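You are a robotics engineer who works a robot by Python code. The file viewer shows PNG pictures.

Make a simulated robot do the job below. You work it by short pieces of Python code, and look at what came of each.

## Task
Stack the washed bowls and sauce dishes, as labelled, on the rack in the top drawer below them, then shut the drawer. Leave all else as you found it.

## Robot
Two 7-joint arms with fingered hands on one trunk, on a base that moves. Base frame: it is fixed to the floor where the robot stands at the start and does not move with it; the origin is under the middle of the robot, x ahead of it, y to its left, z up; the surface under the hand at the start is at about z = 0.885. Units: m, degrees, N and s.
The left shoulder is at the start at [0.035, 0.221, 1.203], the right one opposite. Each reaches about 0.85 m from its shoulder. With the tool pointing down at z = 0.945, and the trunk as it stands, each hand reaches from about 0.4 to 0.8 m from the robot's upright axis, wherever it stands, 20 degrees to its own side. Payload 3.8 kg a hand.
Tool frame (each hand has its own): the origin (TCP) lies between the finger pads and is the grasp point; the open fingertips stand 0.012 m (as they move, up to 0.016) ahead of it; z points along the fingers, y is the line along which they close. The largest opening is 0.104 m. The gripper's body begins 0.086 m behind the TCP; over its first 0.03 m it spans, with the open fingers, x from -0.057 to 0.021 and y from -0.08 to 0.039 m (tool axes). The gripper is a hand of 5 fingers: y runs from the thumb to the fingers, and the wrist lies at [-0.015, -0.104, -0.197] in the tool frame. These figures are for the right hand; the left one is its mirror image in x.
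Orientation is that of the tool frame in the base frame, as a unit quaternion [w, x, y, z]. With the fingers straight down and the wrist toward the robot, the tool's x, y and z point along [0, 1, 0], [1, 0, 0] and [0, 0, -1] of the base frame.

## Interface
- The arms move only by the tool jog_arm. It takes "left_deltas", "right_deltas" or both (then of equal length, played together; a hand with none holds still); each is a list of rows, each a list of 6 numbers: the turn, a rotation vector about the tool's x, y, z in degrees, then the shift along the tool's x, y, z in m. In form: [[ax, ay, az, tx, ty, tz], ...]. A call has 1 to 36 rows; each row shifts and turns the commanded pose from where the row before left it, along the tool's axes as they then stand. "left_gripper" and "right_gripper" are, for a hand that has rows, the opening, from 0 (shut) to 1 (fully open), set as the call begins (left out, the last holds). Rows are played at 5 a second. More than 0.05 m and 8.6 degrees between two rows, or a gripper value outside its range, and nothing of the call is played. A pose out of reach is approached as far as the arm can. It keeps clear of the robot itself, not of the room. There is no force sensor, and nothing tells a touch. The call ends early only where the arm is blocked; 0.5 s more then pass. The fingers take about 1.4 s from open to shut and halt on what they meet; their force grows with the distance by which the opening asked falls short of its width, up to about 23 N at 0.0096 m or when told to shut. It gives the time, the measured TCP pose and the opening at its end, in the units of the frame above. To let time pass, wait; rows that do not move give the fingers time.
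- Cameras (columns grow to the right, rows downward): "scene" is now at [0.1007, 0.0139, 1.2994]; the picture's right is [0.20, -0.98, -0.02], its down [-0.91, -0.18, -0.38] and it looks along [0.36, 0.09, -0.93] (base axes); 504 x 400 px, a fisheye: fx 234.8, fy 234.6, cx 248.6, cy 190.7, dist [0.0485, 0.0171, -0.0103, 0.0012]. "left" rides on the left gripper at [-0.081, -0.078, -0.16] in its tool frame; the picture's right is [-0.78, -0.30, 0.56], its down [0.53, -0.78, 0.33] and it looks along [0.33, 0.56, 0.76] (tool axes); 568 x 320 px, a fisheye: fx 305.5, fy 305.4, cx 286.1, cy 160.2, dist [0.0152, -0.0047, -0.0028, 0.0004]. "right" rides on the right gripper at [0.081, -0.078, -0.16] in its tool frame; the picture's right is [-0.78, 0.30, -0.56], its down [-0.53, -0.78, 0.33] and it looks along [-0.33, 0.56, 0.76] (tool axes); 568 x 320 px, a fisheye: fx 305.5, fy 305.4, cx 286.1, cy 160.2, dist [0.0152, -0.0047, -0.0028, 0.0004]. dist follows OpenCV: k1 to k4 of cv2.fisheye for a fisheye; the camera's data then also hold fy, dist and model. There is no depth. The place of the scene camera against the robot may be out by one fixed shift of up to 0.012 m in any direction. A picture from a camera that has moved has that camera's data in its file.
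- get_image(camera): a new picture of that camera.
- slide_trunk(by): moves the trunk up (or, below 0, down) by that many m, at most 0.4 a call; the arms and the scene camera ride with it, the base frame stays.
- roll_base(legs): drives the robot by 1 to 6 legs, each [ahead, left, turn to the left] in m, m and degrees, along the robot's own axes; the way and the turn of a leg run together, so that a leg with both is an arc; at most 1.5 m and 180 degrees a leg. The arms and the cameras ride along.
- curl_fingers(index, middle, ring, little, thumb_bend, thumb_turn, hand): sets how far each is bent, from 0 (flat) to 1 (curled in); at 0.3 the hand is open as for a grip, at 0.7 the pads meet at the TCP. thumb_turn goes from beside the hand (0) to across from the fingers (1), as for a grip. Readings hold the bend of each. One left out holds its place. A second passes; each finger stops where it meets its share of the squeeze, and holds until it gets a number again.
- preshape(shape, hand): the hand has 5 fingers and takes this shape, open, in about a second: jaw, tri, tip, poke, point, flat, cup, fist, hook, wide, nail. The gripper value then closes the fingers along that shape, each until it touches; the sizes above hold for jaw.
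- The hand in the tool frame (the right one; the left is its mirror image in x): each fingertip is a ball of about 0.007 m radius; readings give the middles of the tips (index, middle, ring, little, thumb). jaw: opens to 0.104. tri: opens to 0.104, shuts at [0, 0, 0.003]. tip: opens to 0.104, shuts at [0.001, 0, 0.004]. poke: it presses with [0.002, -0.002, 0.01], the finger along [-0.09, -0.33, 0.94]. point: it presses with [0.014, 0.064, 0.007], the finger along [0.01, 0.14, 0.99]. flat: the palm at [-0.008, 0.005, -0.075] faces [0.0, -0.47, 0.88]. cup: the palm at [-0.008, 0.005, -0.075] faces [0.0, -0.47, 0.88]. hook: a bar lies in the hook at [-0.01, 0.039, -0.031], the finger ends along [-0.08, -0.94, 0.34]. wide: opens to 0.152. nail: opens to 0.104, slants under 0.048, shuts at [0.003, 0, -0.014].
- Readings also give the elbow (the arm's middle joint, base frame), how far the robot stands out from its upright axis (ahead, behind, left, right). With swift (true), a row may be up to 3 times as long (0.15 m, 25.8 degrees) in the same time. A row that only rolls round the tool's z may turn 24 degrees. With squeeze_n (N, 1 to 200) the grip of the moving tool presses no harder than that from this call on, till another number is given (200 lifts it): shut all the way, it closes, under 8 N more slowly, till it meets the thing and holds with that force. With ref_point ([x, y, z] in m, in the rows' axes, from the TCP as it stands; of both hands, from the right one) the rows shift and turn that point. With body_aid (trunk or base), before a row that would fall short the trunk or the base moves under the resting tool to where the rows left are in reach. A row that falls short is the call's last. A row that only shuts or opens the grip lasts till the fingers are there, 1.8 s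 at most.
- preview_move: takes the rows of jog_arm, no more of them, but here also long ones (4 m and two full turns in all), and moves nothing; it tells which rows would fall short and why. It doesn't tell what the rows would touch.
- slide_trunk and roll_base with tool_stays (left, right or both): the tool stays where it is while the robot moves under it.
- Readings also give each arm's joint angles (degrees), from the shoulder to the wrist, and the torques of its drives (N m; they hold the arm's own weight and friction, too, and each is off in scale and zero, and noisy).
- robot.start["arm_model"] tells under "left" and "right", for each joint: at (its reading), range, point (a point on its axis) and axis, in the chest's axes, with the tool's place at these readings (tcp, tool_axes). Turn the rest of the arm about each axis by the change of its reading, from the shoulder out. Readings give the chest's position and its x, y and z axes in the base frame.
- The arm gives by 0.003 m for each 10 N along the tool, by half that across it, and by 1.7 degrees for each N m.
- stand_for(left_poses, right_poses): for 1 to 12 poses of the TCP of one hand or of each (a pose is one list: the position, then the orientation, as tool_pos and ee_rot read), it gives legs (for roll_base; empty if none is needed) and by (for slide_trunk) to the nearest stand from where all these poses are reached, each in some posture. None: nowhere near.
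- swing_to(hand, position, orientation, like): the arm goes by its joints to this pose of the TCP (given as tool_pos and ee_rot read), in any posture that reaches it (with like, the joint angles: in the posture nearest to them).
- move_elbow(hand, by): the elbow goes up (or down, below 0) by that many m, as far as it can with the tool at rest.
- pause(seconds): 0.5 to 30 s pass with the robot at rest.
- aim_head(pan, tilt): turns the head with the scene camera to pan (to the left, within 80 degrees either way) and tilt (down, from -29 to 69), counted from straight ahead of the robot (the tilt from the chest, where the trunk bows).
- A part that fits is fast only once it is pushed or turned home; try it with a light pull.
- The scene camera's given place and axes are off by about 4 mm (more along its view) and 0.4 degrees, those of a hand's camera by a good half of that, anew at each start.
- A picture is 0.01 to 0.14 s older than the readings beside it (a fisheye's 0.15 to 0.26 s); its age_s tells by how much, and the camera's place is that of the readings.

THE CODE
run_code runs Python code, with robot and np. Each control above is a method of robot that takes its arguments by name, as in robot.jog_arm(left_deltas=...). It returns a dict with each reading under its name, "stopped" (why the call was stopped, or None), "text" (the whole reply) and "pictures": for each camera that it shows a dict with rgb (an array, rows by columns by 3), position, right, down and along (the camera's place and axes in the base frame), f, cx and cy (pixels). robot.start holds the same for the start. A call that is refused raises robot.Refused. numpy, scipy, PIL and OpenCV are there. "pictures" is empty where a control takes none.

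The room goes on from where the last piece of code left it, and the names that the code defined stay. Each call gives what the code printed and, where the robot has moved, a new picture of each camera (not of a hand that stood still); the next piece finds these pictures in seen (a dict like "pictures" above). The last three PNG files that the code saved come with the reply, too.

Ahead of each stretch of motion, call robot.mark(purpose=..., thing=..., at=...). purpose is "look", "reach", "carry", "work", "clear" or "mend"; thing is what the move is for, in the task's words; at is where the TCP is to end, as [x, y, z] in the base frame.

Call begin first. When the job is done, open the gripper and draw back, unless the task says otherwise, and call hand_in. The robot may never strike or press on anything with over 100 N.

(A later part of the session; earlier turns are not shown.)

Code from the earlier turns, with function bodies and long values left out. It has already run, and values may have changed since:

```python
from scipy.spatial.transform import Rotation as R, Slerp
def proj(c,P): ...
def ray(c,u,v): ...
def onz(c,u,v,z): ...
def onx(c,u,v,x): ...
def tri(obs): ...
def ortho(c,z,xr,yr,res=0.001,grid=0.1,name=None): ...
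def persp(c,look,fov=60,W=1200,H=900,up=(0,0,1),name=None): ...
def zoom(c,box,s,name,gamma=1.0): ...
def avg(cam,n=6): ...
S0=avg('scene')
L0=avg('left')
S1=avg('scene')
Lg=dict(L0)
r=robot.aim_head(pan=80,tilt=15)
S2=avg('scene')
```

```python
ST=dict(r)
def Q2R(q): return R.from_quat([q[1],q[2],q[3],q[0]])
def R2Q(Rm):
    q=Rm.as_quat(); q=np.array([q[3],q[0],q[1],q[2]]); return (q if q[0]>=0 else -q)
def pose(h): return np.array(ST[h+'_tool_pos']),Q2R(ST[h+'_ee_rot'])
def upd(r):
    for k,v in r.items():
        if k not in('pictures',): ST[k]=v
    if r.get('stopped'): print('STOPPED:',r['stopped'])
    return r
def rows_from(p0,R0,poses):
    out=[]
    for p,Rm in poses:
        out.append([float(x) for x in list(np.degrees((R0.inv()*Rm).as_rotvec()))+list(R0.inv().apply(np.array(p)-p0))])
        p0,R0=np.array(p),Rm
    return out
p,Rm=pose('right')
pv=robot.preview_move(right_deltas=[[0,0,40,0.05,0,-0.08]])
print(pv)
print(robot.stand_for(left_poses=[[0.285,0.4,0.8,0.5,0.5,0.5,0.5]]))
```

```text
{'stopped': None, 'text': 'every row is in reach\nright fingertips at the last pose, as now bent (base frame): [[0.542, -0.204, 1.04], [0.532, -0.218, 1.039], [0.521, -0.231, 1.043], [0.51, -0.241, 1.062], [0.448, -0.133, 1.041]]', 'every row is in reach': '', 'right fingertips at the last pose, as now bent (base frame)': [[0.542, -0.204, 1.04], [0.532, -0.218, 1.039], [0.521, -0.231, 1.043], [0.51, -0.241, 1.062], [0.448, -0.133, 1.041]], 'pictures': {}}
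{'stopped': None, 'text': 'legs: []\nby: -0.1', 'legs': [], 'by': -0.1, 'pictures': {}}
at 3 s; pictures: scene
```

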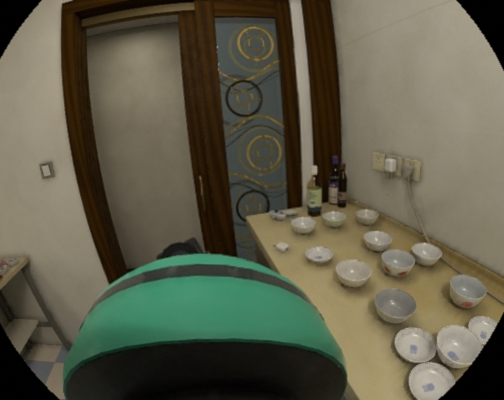

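```python
def mkpath(p0,R0,wps,v=0.045,w=8.0,blend=0.04,vend=0.012,vstart=0.02,acc=0.015):
    """wps: list of (pos,Rot[,vmax]); returns list of poses, corners rounded"""
    P=[np.array(p0,float)]+[np.array(x[0],float) for x in wps]; Rs=[R0]+[x[1] for x in wps]
    V=[(x[2] if len(x)>2 else v) for x in wps]
    L=[max(np.linalg.norm(P[i+1]-P[i]),np.degrees((Rs[i].inv()*Rs[i+1]).magnitude())/w*v,1e-5) for i in range(len(wps))]
    s=np.r_[0,np.cumsum(L)]; ds=0.0005; n=max(int(np.ceil(s[-1]/ds)),2); ss=np.linspace(0,s[-1],n+1)
    PP=np.stack([np.interp(ss,s,[p[k] for p in P]) for k in range(3)],-1)
    for i in range(1,len(P)-1):
        b=min(blend,0.45*L[i-1],0.45*L[i]); m=np.abs(ss-s[i])<b
        A=P[i]+(P[i-1]-P[i])*b/L[i-1]; B=P[i]+(P[i+1]-P[i])*b/L[i]
        t=((ss[m]-s[i]+b)/(2*b))[:,None]; PP[m]=(1-t)**2*A+2*t*(1-t)*P[i]+t**2*B
    sl=Slerp(s,R.concatenate(Rs))
    vv=np.array(V)[np.clip(np.searchsorted(s,ss,side='right')-1,0,len(V)-1)].astype(float)
    d=ss[1]-ss[0]; vv[0]=min(vv[0],vstart*0.6); vv[-1]=min(vv[-1],vend*0.6)
    for i in range(1,n+1): vv[i]=min(vv[i],np.sqrt(vv[i-1]**2+2*acc*d))
    for i in range(n-1,-1,-1): vv[i]=min(vv[i],np.sqrt(vv[i+1]**2+2*acc*d))
    T=np.r_[0,np.cumsum(d/(0.5*(vv[1:]+vv[:-1])))]; N=max(int(np.ceil(T[-1])),1)
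    sk=np.interp(np.linspace(0,T[-1],N+1)[1:],T,ss); sk=np.clip(sk,0,s[-1])
    return [(np.array([np.interp(x,ss,PP[:,k]) for k in range(3)]),sl(x)) for x in sk]
def prev(h,wps,start=None,**kw):
    p0,R0=pose(h)
    rows=rows_from(p0,R0,[(x[0],x[1]) for x in wps])
    return robot.preview_move(**{h+'_deltas':rows})['text']
def go(h,wps,grip=None,extra={},show=True,**kw):
    p0,R0=pose(h); poses=mkpath(p0,R0,wps,**kw); rows=rows_from(p0,R0,poses)
    for i in range(0,len(rows),36):
        a={h+'_deltas':rows[i:i+36]}; a.update(extra)
        if grip is not None: a[h+'_gripper']=grip
        r=upd(robot.jog_arm(**a))
        if r.get('stopped'): break
    p,Rm=pose(h)
    if show: print(h,'rows',len(rows),'at',p,'err',(p-np.array(wps[-1][0])).round(4),'rot err %.1f'%np.degrees((Rm.inv()*wps[-1][1]).magnitude()),'open',ST[h+'_opening'],'q',ST[h+'_joint angles'],'t',ST['time'])
    return r
p,Rm=pose('right')
robot.mark(purpose="clear",thing="power strip under the right hand",at=list(p+[-0.03,0,0.09]))
go('right',[(p+[0,0,0.05],Rm),(p+[-0.03,0,0.09],Rm)])
robot.mark(purpose="reach",thing="top drawer",at=[-0.10,0.45,0.76])
upd(robot.aim_head(pan=5,tilt=42))
r=upd(robot.roll_base(legs=[[-0.33,0.22,2.4]]))
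print(r['text'])
S3=avg('scene'); L3=avg('left')
zoom(S3,(0,0,504,400),3,'s3.png',0.8); zoom(L3,(0,0,568,320),3,'l3.png',0.7)
```

```text
right rows 5 at [ 0.4632 -0.2218  1.0518] err [-0.001  -0.0003 -0.0001] rot err 0.0 open 0.1038 q [95.7, 72.1, -82.2, 127.7, 64.5, -76.0, 58.1] t 4.3
time: 22.8
left_tool_pos: [-0.1438, 0.4425, 0.7603]
left_ee_rot: [0.0, 0.693, 0.721, 0.0]
left_opening: 0.1036
left_shape: jaw
left_bend: [0.3, 0.3, 0.3, 0.3, 0.3, 0.97]
left_fingertips: [[-0.0061, 0.0579, 0.003], [0.0113, 0.0588, 0.0047], [0.0273, 0.0595, -0.0003], [0.0434, 0.0577, -0.0193], [0.0004, -0.0594, 0.0011]]
left_joint angles: [-40.5, 74.0, -28.5, 143.2, -25.1, -58.0, 88.9]
left_joint torques: [0.62, 5.36, 2.75, 5.13, -0.68, 0.04, 0.1]
left_elbow: [-0.3711, 0.7161, 1.1189]
right_tool_pos: [0.134, 0.0122, 1.053]
right_ee_rot: [0.0, 0.694, 0.72, 0.0]
right_opening: 0.1038
right_shape: jaw
right_bend: [0.3, 0.3, 0.3, 0.3, 0.3, 0.97]
right_fingertips: [[0.0064, 0.0578, 0.0027], [-0.0109, 0.0587, 0.0036], [-0.0275, 0.0602, -0.0006], [-0.0433, 0.057, -0.019], [0.0001, -0.0591, 0.0016]]
right_joint angles: [95.8, 72.0, -82.1, 127.6, 64.6, -76.1, 58.0]
right_joint torques: [11.03, 0.33, 8.63, -1.03, -0.56, 0.52, -0.03]
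right_elbow: [-0.1663, -0.2698, 1.2084]
trunk travel left (down, up): [-0.278, 0.179]
robot x, y, heading: [-0.3387, 0.2139, 2.1]
stands out: [0.54, 0.38, 0.572, 0.557]
chest position: [-0.3417, 0.214, 1.2065]
chest axes: [[0.9956, 0.0387, -0.0856], [-0.0389, 0.9992, -0.0007], [0.0856, 0.004, 0.9963]]
head pan, tilt: [5.1, 42.0]
at 24 s; pictures: scene, right, left, s3.png, l3.png
```

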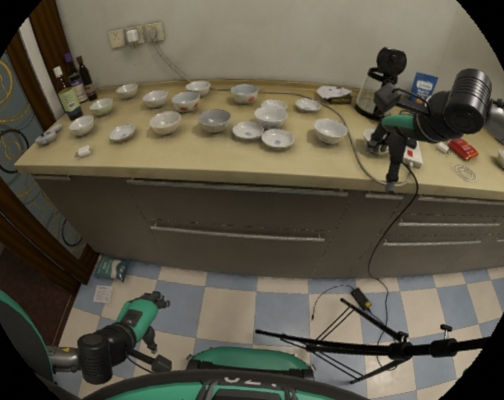

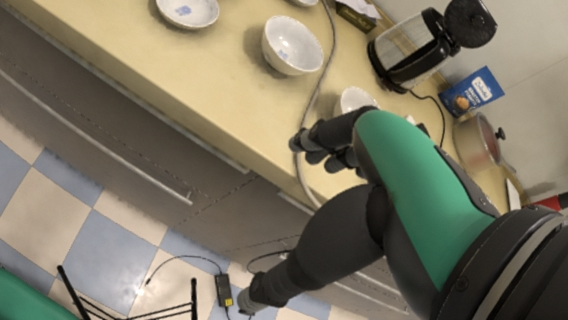

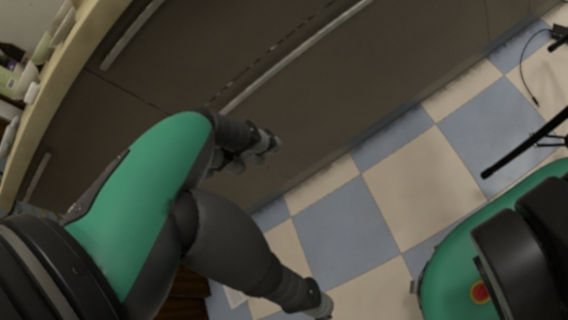

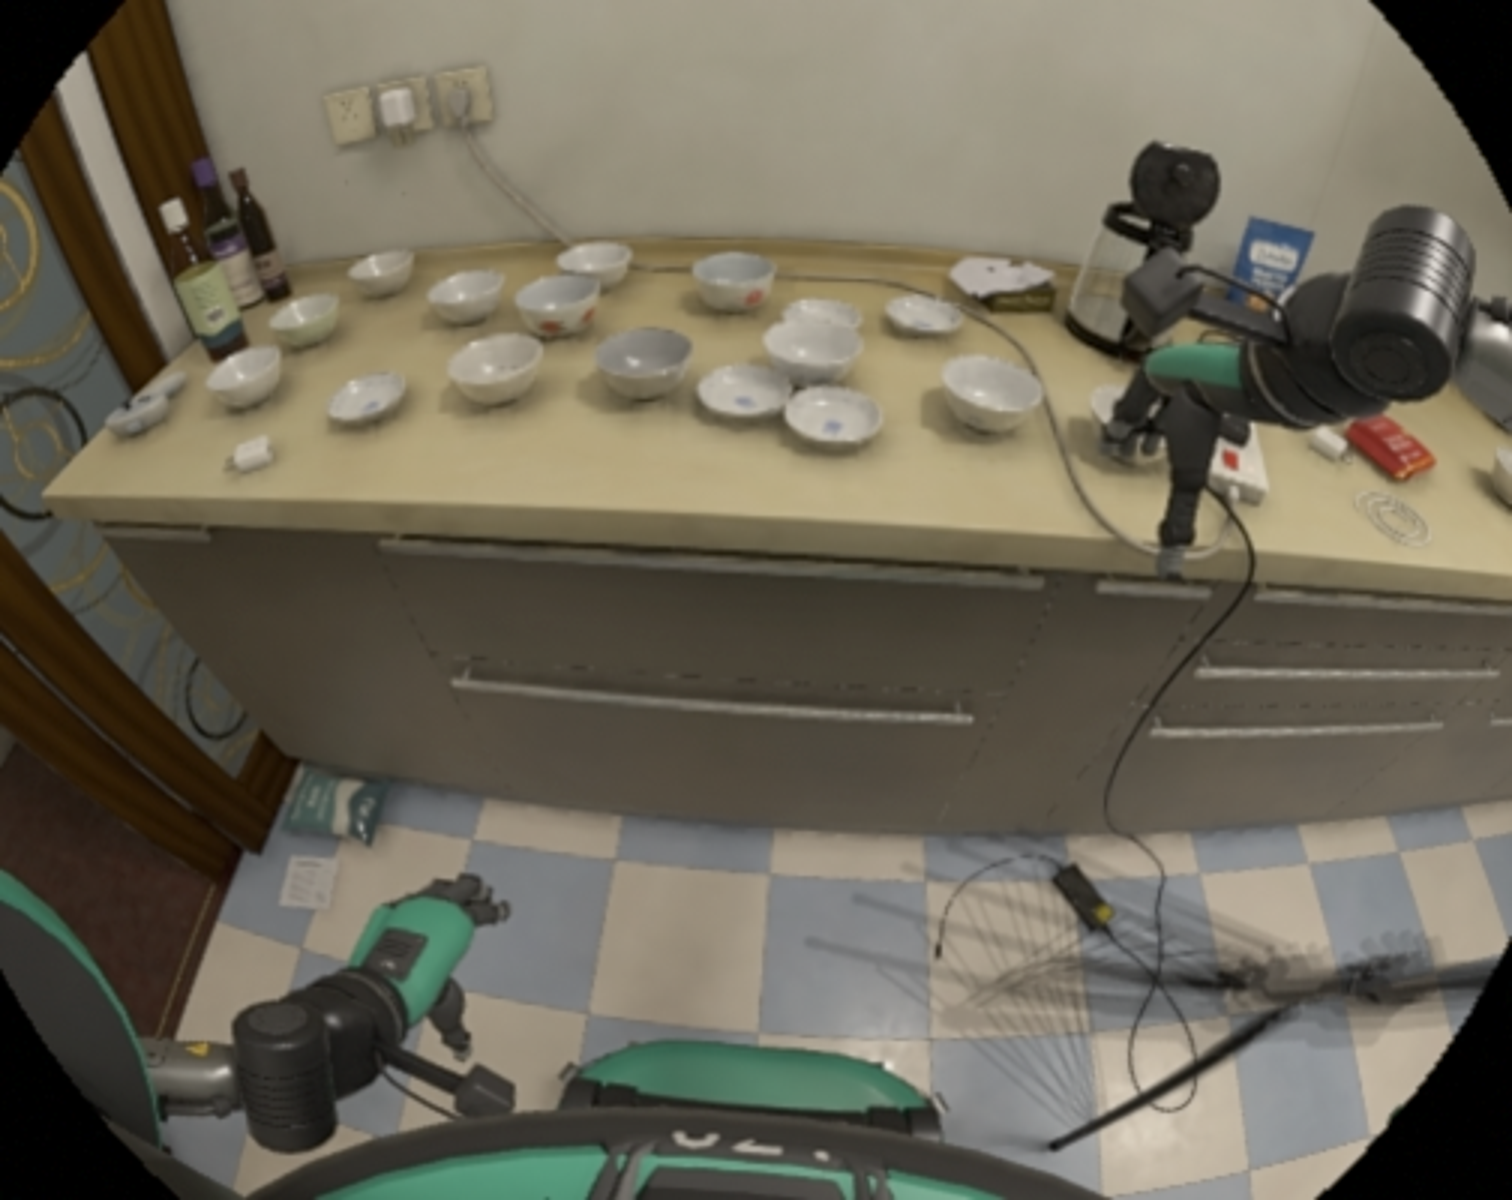

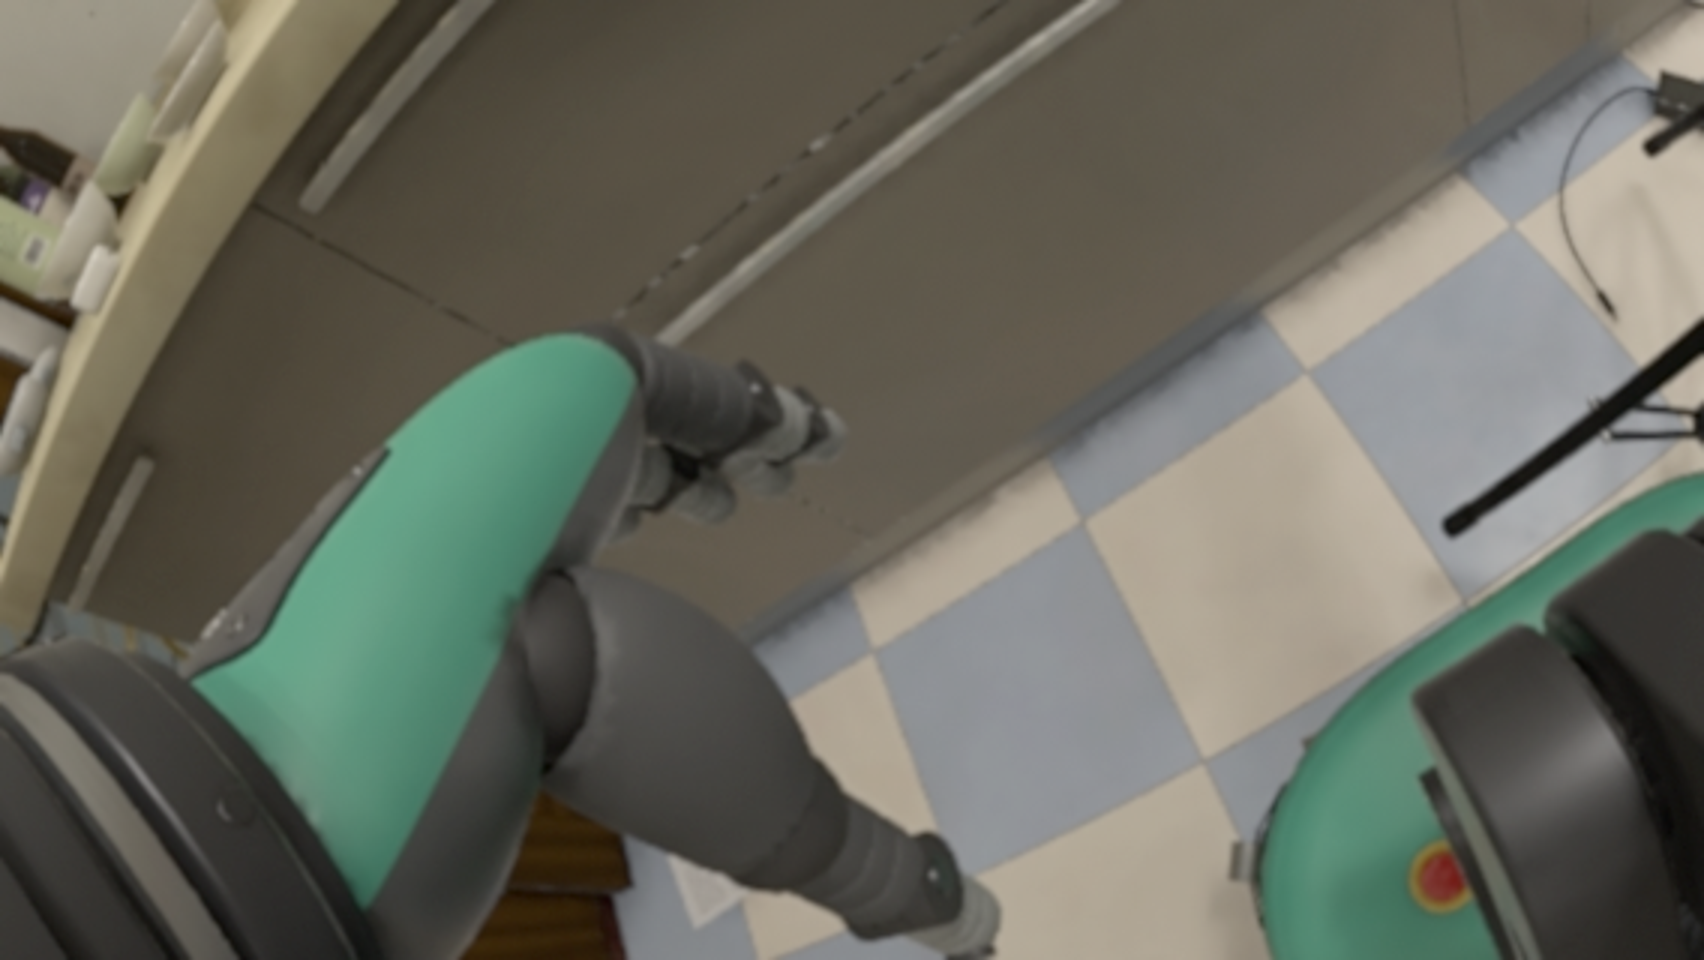

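```python
first=r['pictures']
print(first.keys())
if 'scene' in first: zoom(first['scene'],(0,0,504,400),3,'s3first.png',0.8)
S4=avg('scene'); R4=avg('right')
zoom(S4,(0,0,504,400),3,'s4.png',0.8); zoom(R4,(0,0,568,320),3,'r4.png',0.8)
zoom(S0,(280,190,480,340),7,'s0z.png',0.6)
```

```text
dict_keys([])
at 24 s; pictures: s4.png, r4.png, s0z.png
```

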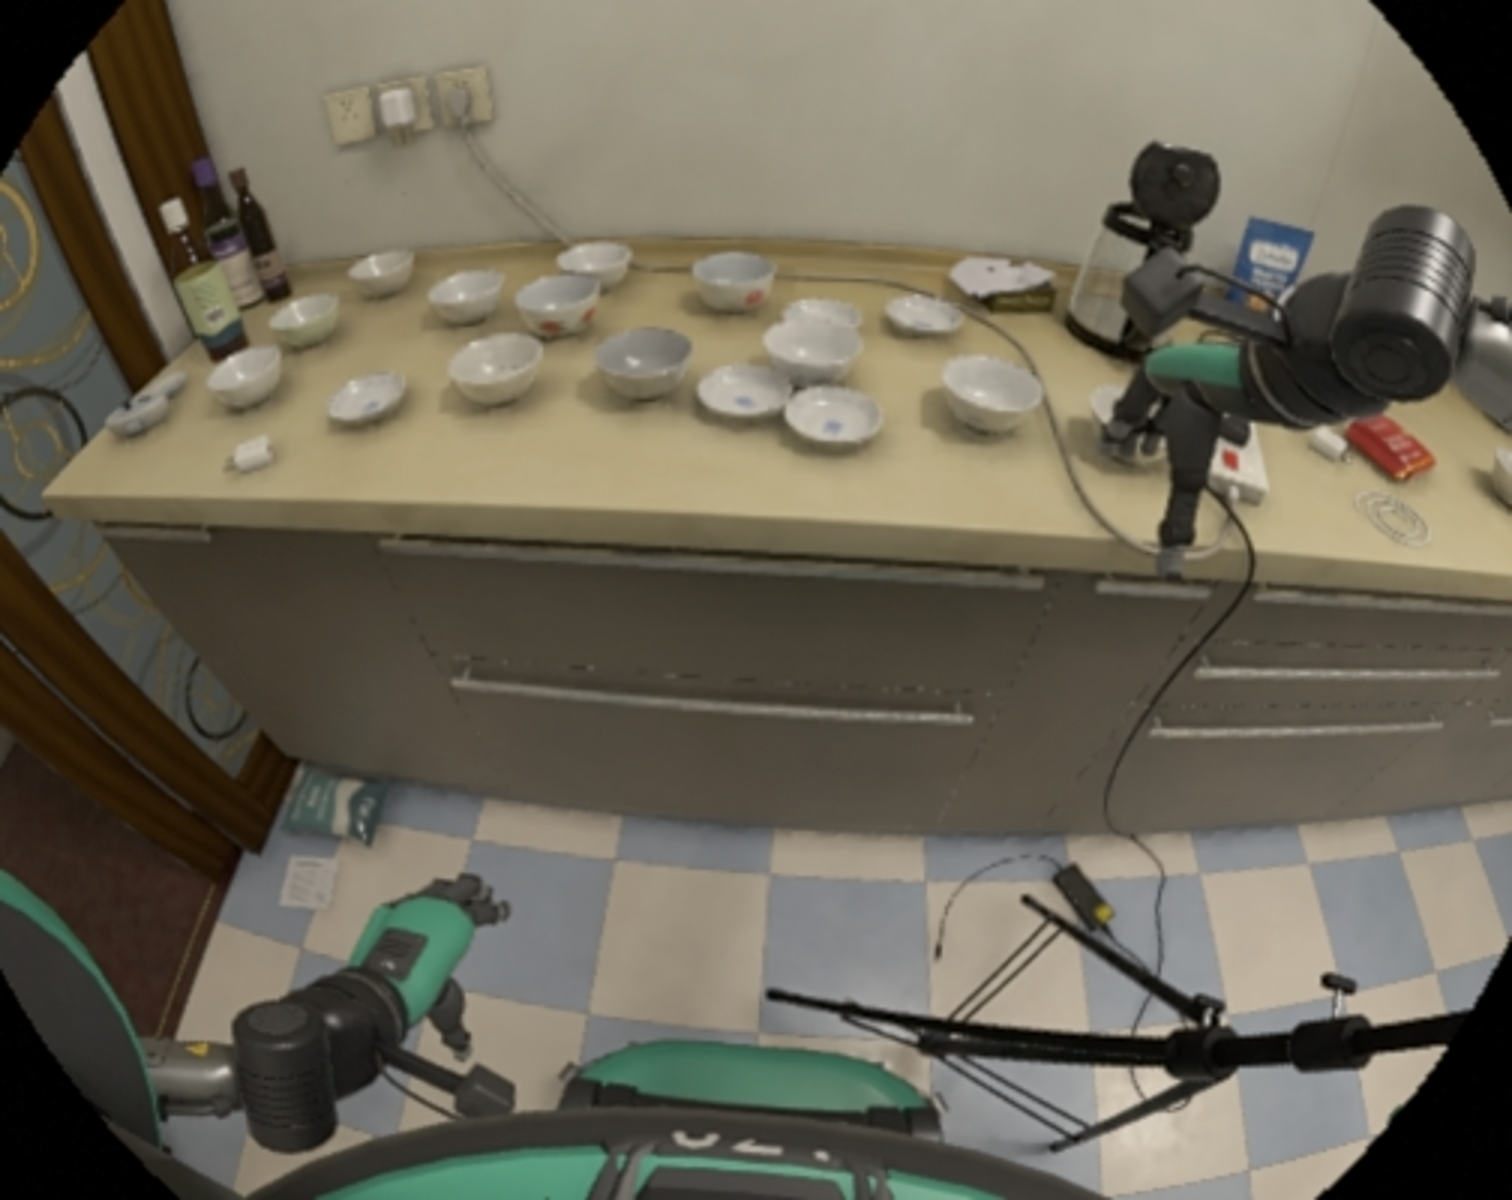

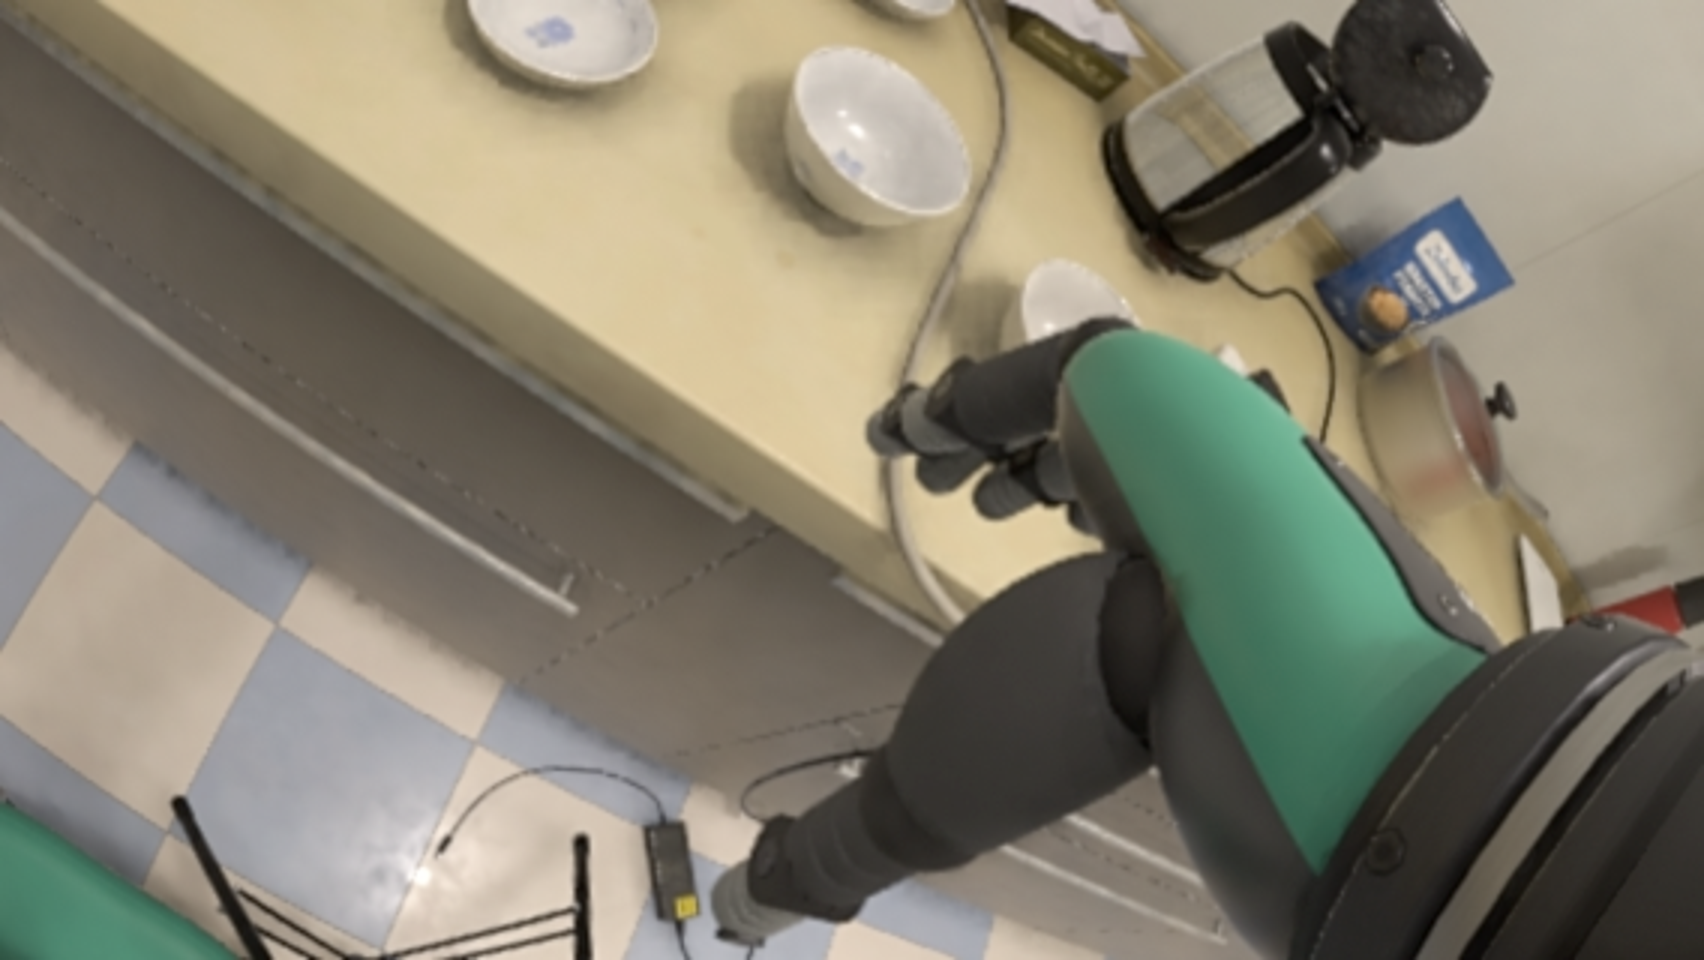

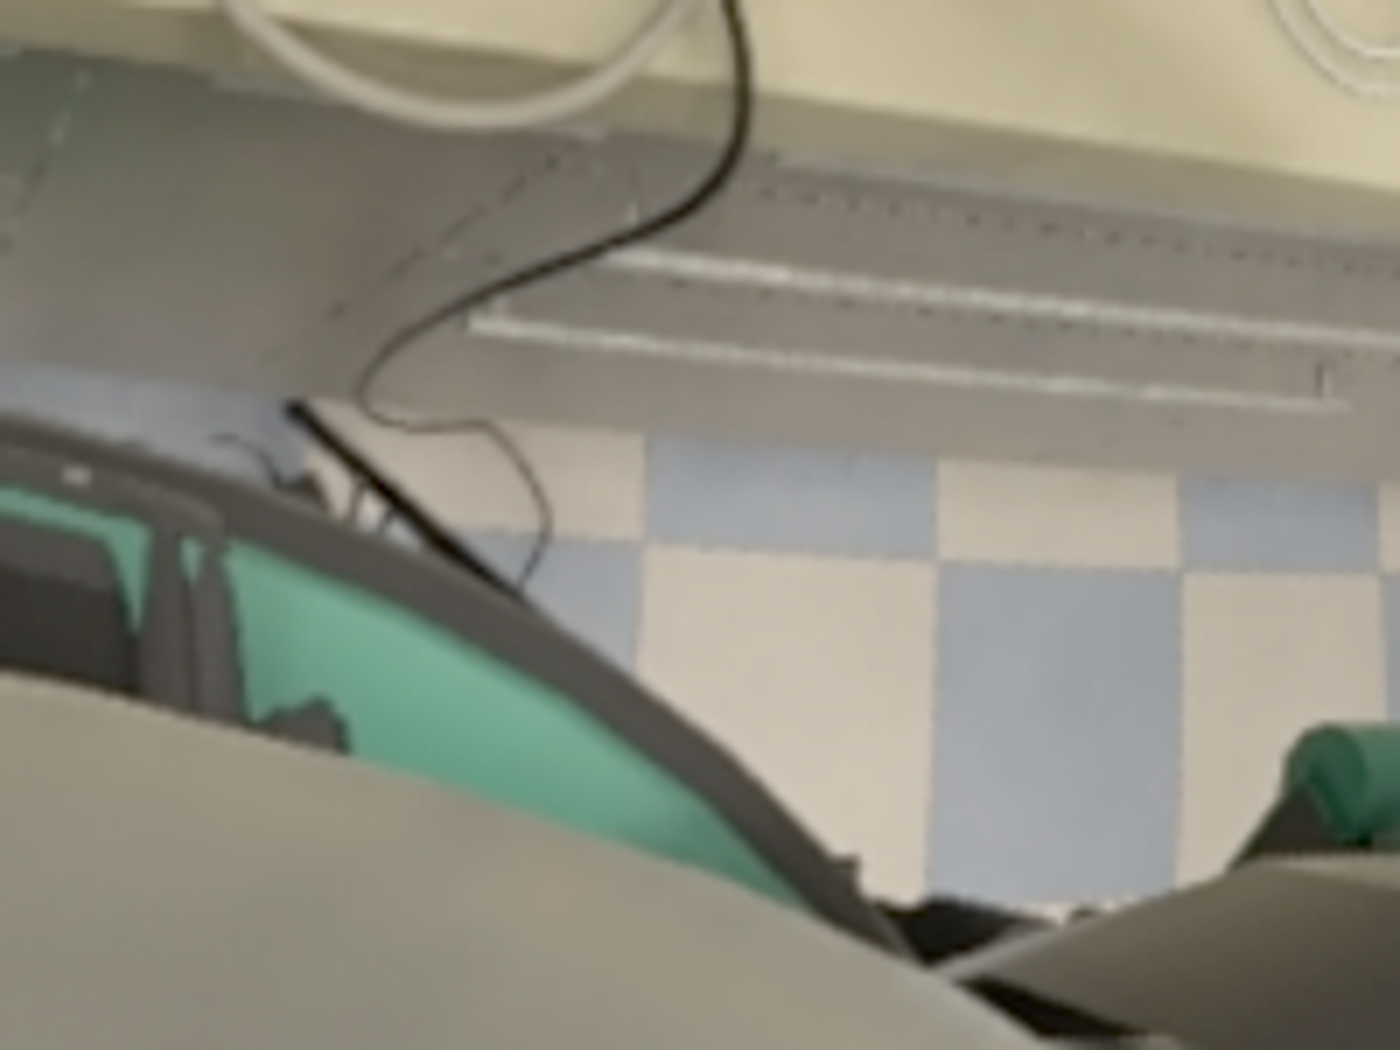

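```python
L4=avg('left')
print('f1',tri([(S4,770/3,995/3),(R4,178/3,800/3)]), onz(S4,770/3,995/3,0.01))
print('f2',tri([(S4,1025/3,900/3),(R4,582/3,838/3)]), onz(S4,1025/3,900/3,0.01))
print('f3',onz(S4,1052/3,1147/3,0.01))
print('hub low',tri([(S4,925/3,1040/3),(R4,355/3,962/3)]))
print('start foot',onz(S0,321.4,247.9,0.01), 'start leg pt', [onz(S0,280+520/7,190+600/7,z).round(3) for z in (0.1,0.2,0.3,0.4)])
print('start foot L0', onz(L0,1678/3,353/3,0.01), tri([(S0,321.4,247.9),(L0,1678/3,353/3)]))
print('ghost feet', onz(S3,808/3,942/3,0.01), onz(S3,855/3,898/3,0.01), onz(S3,905/3,866/3,0.01))
zoom(L4,(300,0,568,320),4,'l4.png',0.7)
zoom(S4,(230,260,504,400),6,'s4z.png',0.7)
zoom(S3,(230,260,504,400),6,'s3z.png',1.2)
```

```text
f1 (array([-0.01175908,  0.21947127,  0.11812681]), [array([0.8, 0.6]), array([-0.7, -1.4])]) [0.00864238 0.22330588 0.01      ]
f2 (array([ 0.19896359, -0.22516255,  0.07478916]), [array([0.2, 0.1]), array([-0.2, -0.3])]) [ 0.22070514 -0.24736398  0.01      ]
f3 [-0.23943592 -0.28452022  0.01      ]
hub low (array([-0.06531086, -0.03572663,  0.11545137]), [array([0.9, 0.4]), array([-0.9, -1.1])])
start foot [ 0.34809463 -0.32826464  0.01      ] start leg pt [array([ 0.211, -0.503,  0.1  ]), array([ 0.202, -0.46 ,  0.2  ]), array([ 0.193, -0.417,  0.3  ]), array([ 0.183, -0.374,  0.4  ])]
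start foot L0 [ 0.34788477 -0.34126286  0.01      ] (array([ 0.33914177, -0.31870076,  0.05053129]), [array([0.2, 0.2]), array([-0.5, -0.1])])
ghost feet [0.11374735 0.16572953 0.01      ] [0.20690688 0.08513364 0.01      ] [ 0.27923655 -0.00869682  0.01      ]
at 24 s; pictures: l4.png, s4z.png, s3z.png
```

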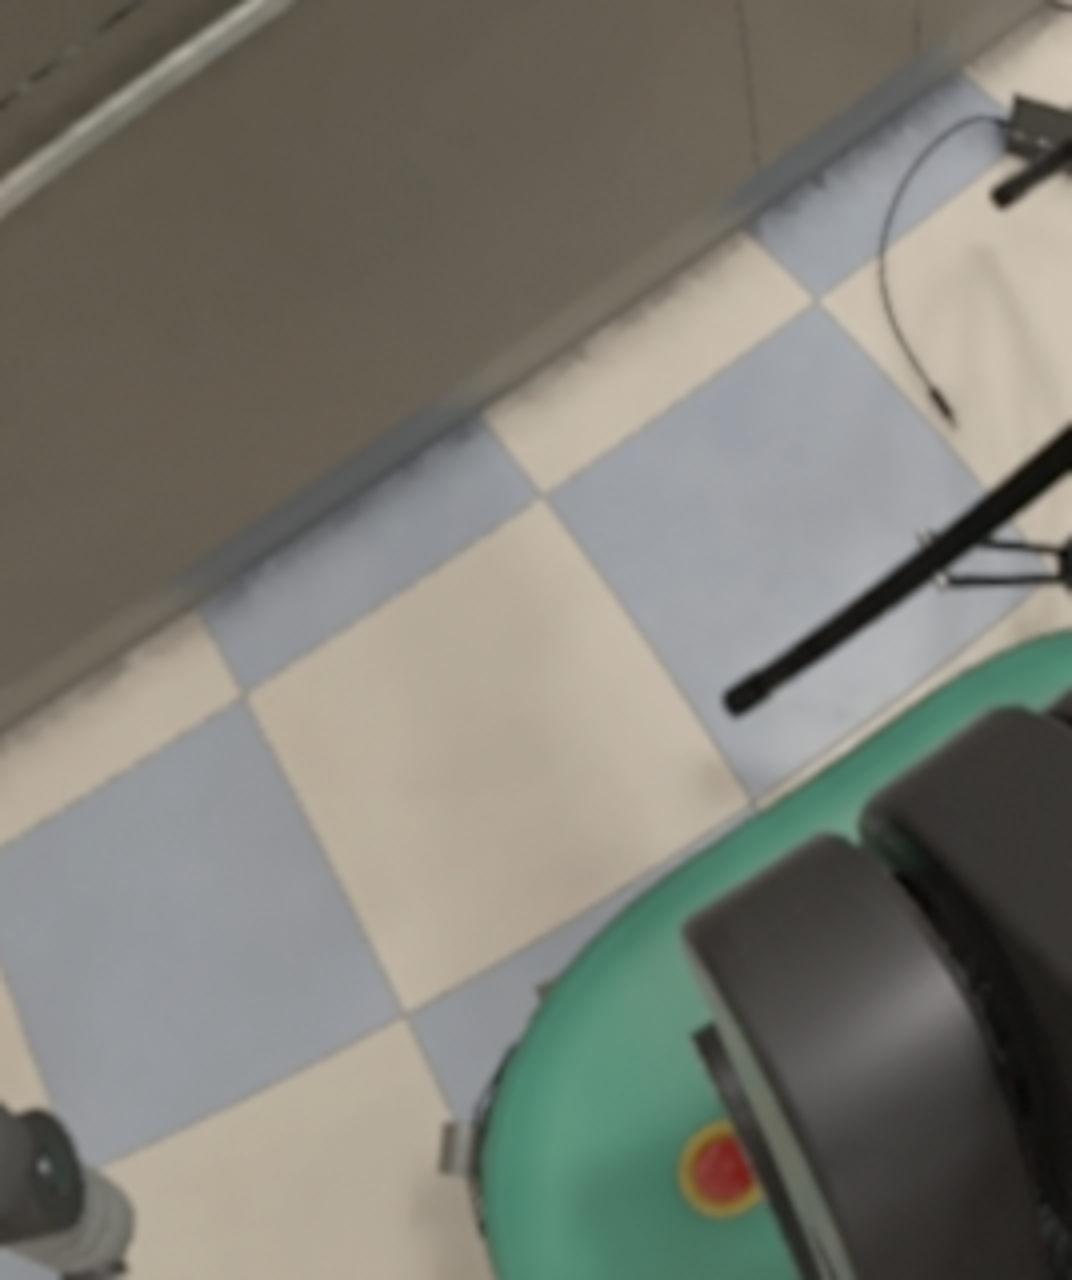

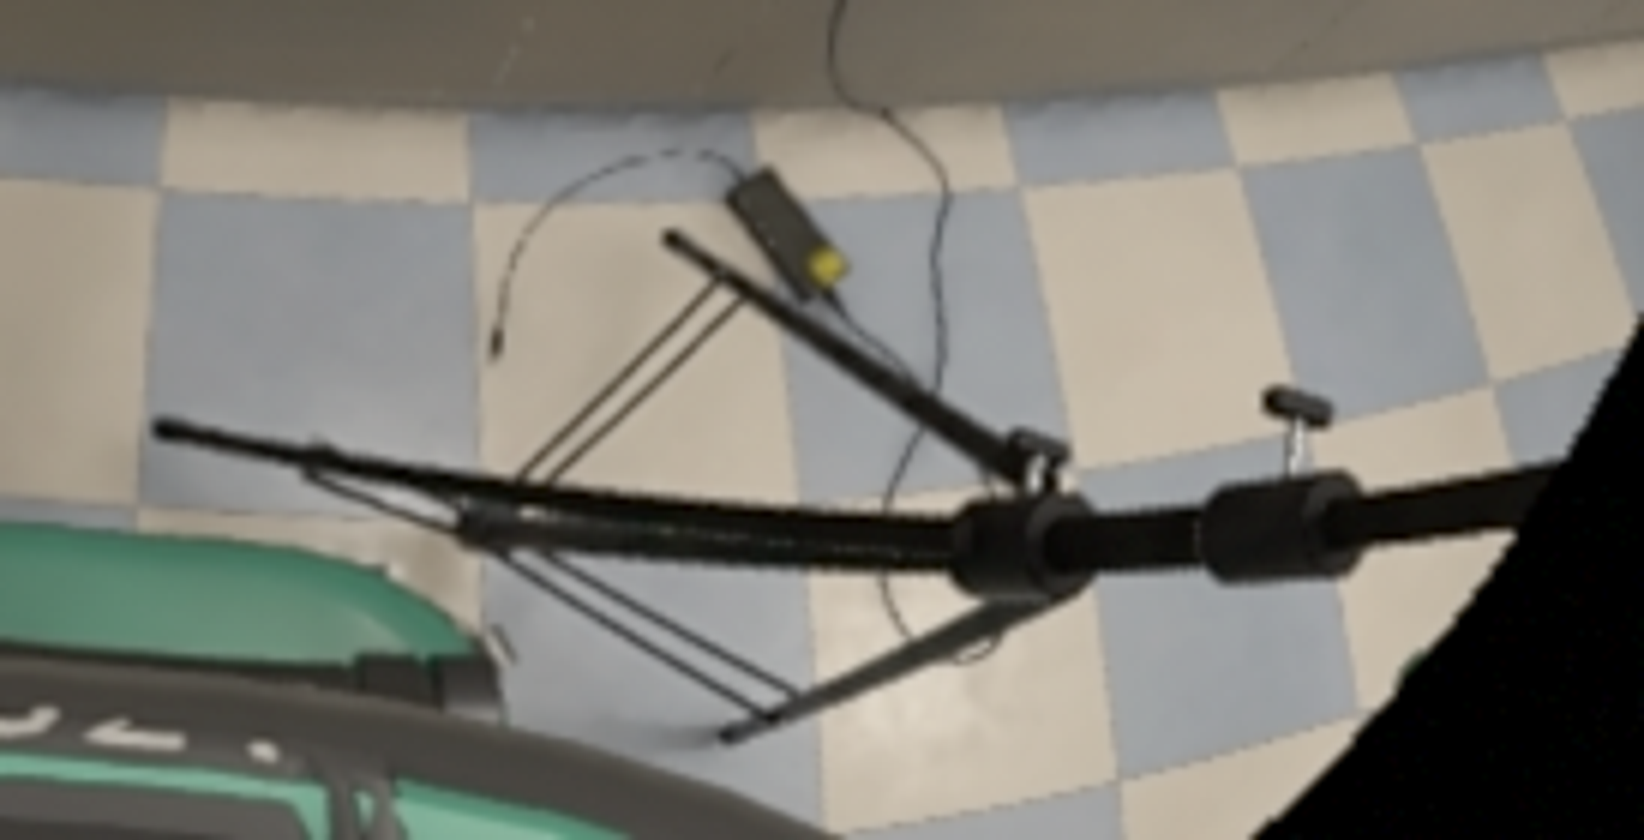

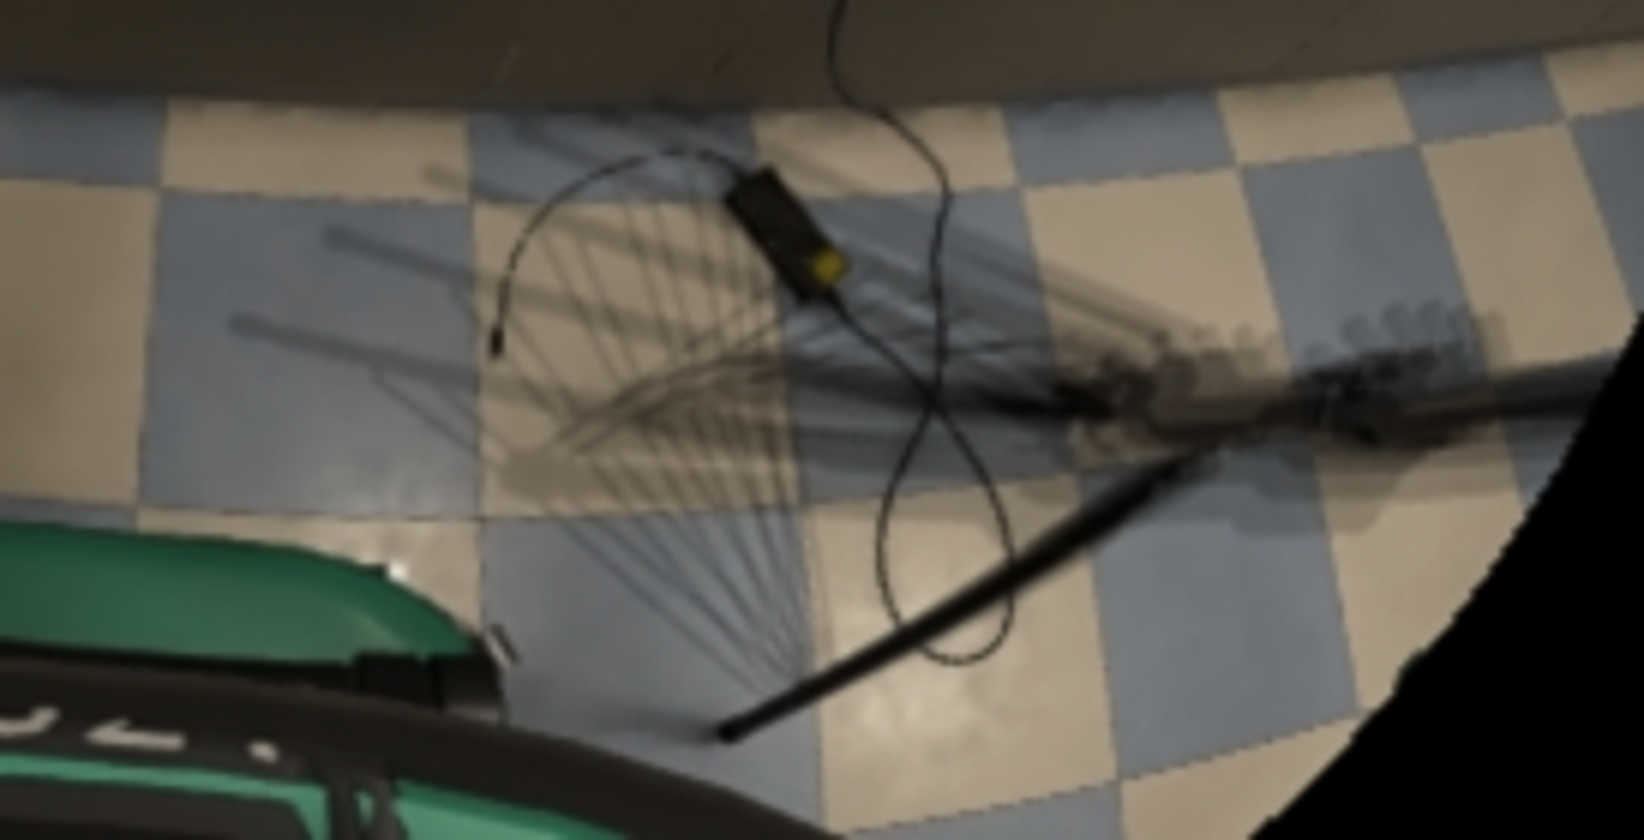

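```python
f1=tri([(S4,230+160/6,260+428/6),(R4,178/3,800/3),(L4,483.75,175.75)]); print(f1)
f2=tri([(S4,230+670/6,260+236/6),(R4,582/3,838/3),(L4,550,49.25)]); print(f2)
f3=onz(S4,230+726/6,260+738/6,0.01); print(f3)
f1=f1[0];f2=f2[0]
print(np.linalg.norm(f1-f2),np.linalg.norm(f2-f3),np.linalg.norm(f1-f3))
n=np.cross(f2-f3,f1-f3); n/=np.linalg.norm(n); c=(f1+f2+f3)/3; print(n,c,np.degrees(np.arccos(abs(n[2]))))
for h in (0.15,0.4,0.6,0.8,1.0,1.2,1.4): print(h,(c+h*n).round(3),proj(S4,c+h*n).round(1))
print('pole px', (230+470/6,260+528/6),(230+1020/6,260+545/6),(230+1280/6,260+528/6),(230+1530/6,260+497/6))
import time
a=robot.get_image(camera='scene'); print(a['text'][:200])
```

```text
(array([-0.01289338,  0.21924912,  0.10670017]), [array([0.8, 1.5]), array([-0.4, -1. ]), array([-1.5, -1.3])])
(array([ 0.20020228, -0.22608412,  0.07208009]), [array([0.2, 0.7]), array([-0.1, -0.5]), array([-0.5, -0.6])])
[-0.24301903 -0.28634811  0.01      ]
0.494904042949573 0.4515869934135344 0.5638592903028782
[-0.11961229 -0.13371386  0.98377513] [-0.01857005 -0.0977277   0.06292675] 10.335160615637104
0.15 [-0.037 -0.118  0.21 ] [331.5 338.9]
0.4 [-0.066 -0.151  0.456] [360.1 336.5]
0.6 [-0.09  -0.178  0.653] [394.6 332. ]
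0.8 [-0.114 -0.205  0.85 ] [446.5 321.8]
1.0 [-0.138 -0.231  1.047] [525.  297.4]
1.2 [-0.162 -0.258  1.243] [628.  241.6]
1.4 [-0.186 -0.285  1.44 ] [716.3 145.9]
pole px (308.3333333333333, 348.0) (400.0, 350.8333333333333) (443.33333333333337, 348.0) (485.0, 342.8333333333333)
taken
at 24 s; pictures: none, as the robot has not moved
```

```python
robot.mark(purpose="look",thing="tripod leaning at the right arm",at=list(pose('right')[0]))
r=upd(robot.aim_head(pan=-62,tilt=28))
print(r['text'])
a=robot.get_image(camera='scene')['pictures']['scene']
S5=avg('scene',4)
zoom(a,(0,0,504,400),3,'s5a.png',0.7)
zoom(S5,(0,0,504,400),3,'s5.png',0.7)
```

```text
time: 26.0
left_tool_pos: [-0.1437, 0.4422, 0.7605]
left_ee_rot: [0.0, 0.693, 0.721, 0.0]
left_opening: 0.1036
left_shape: jaw
left_bend: [0.3, 0.3, 0.3, 0.3, 0.3, 0.97]
left_fingertips: [[-0.0061, 0.0579, 0.003], [0.0113, 0.0588, 0.0047], [0.0273, 0.0595, -0.0003], [0.0434, 0.0577, -0.0193], [0.0004, -0.0594, 0.0011]]
left_joint angles: [-40.4, 74.0, -28.5, 143.2, -25.1, -58.1, 88.9]
left_joint torques: [0.49, 5.35, 2.62, 5.13, -0.74, 0.02, 0.08]
left_elbow: [-0.3711, 0.7161, 1.1189]
right_tool_pos: [0.1342, 0.0118, 1.053]
right_ee_rot: [0.0, 0.694, 0.72, 0.0]
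right_opening: 0.1038
right_shape: jaw
right_bend: [0.3, 0.3, 0.3, 0.3, 0.3, 0.97]
right_fingertips: [[0.0064, 0.0578, 0.0027], [-0.0109, 0.0587, 0.0036], [-0.0275, 0.0602, -0.0006], [-0.0433, 0.057, -0.019], [0.0001, -0.0591, 0.0016]]
right_joint angles: [95.8, 72.0, -82.1, 127.6, 64.6, -76.1, 58.0]
right_joint torques: [11.29, 0.3, 8.66, -0.98, -0.59, 0.58, 0.0]
right_elbow: [-0.1663, -0.2698, 1.2084]
trunk travel left (down, up): [-0.278, 0.179]
robot x, y, heading: [-0.3386, 0.2139, 2.1]
stands out: [0.54, 0.38, 0.571, 0.557]
chest position: [-0.3415, 0.2136, 1.2065]
chest axes: [[0.9956, 0.0387, -0.0857], [-0.0388, 0.9992, -0.0003], [0.0856, 0.0037, 0.9963]]
head pan, tilt: [-61.9, 28.0]
at 26 s; pictures: scene, s5a.png, s5.png
```

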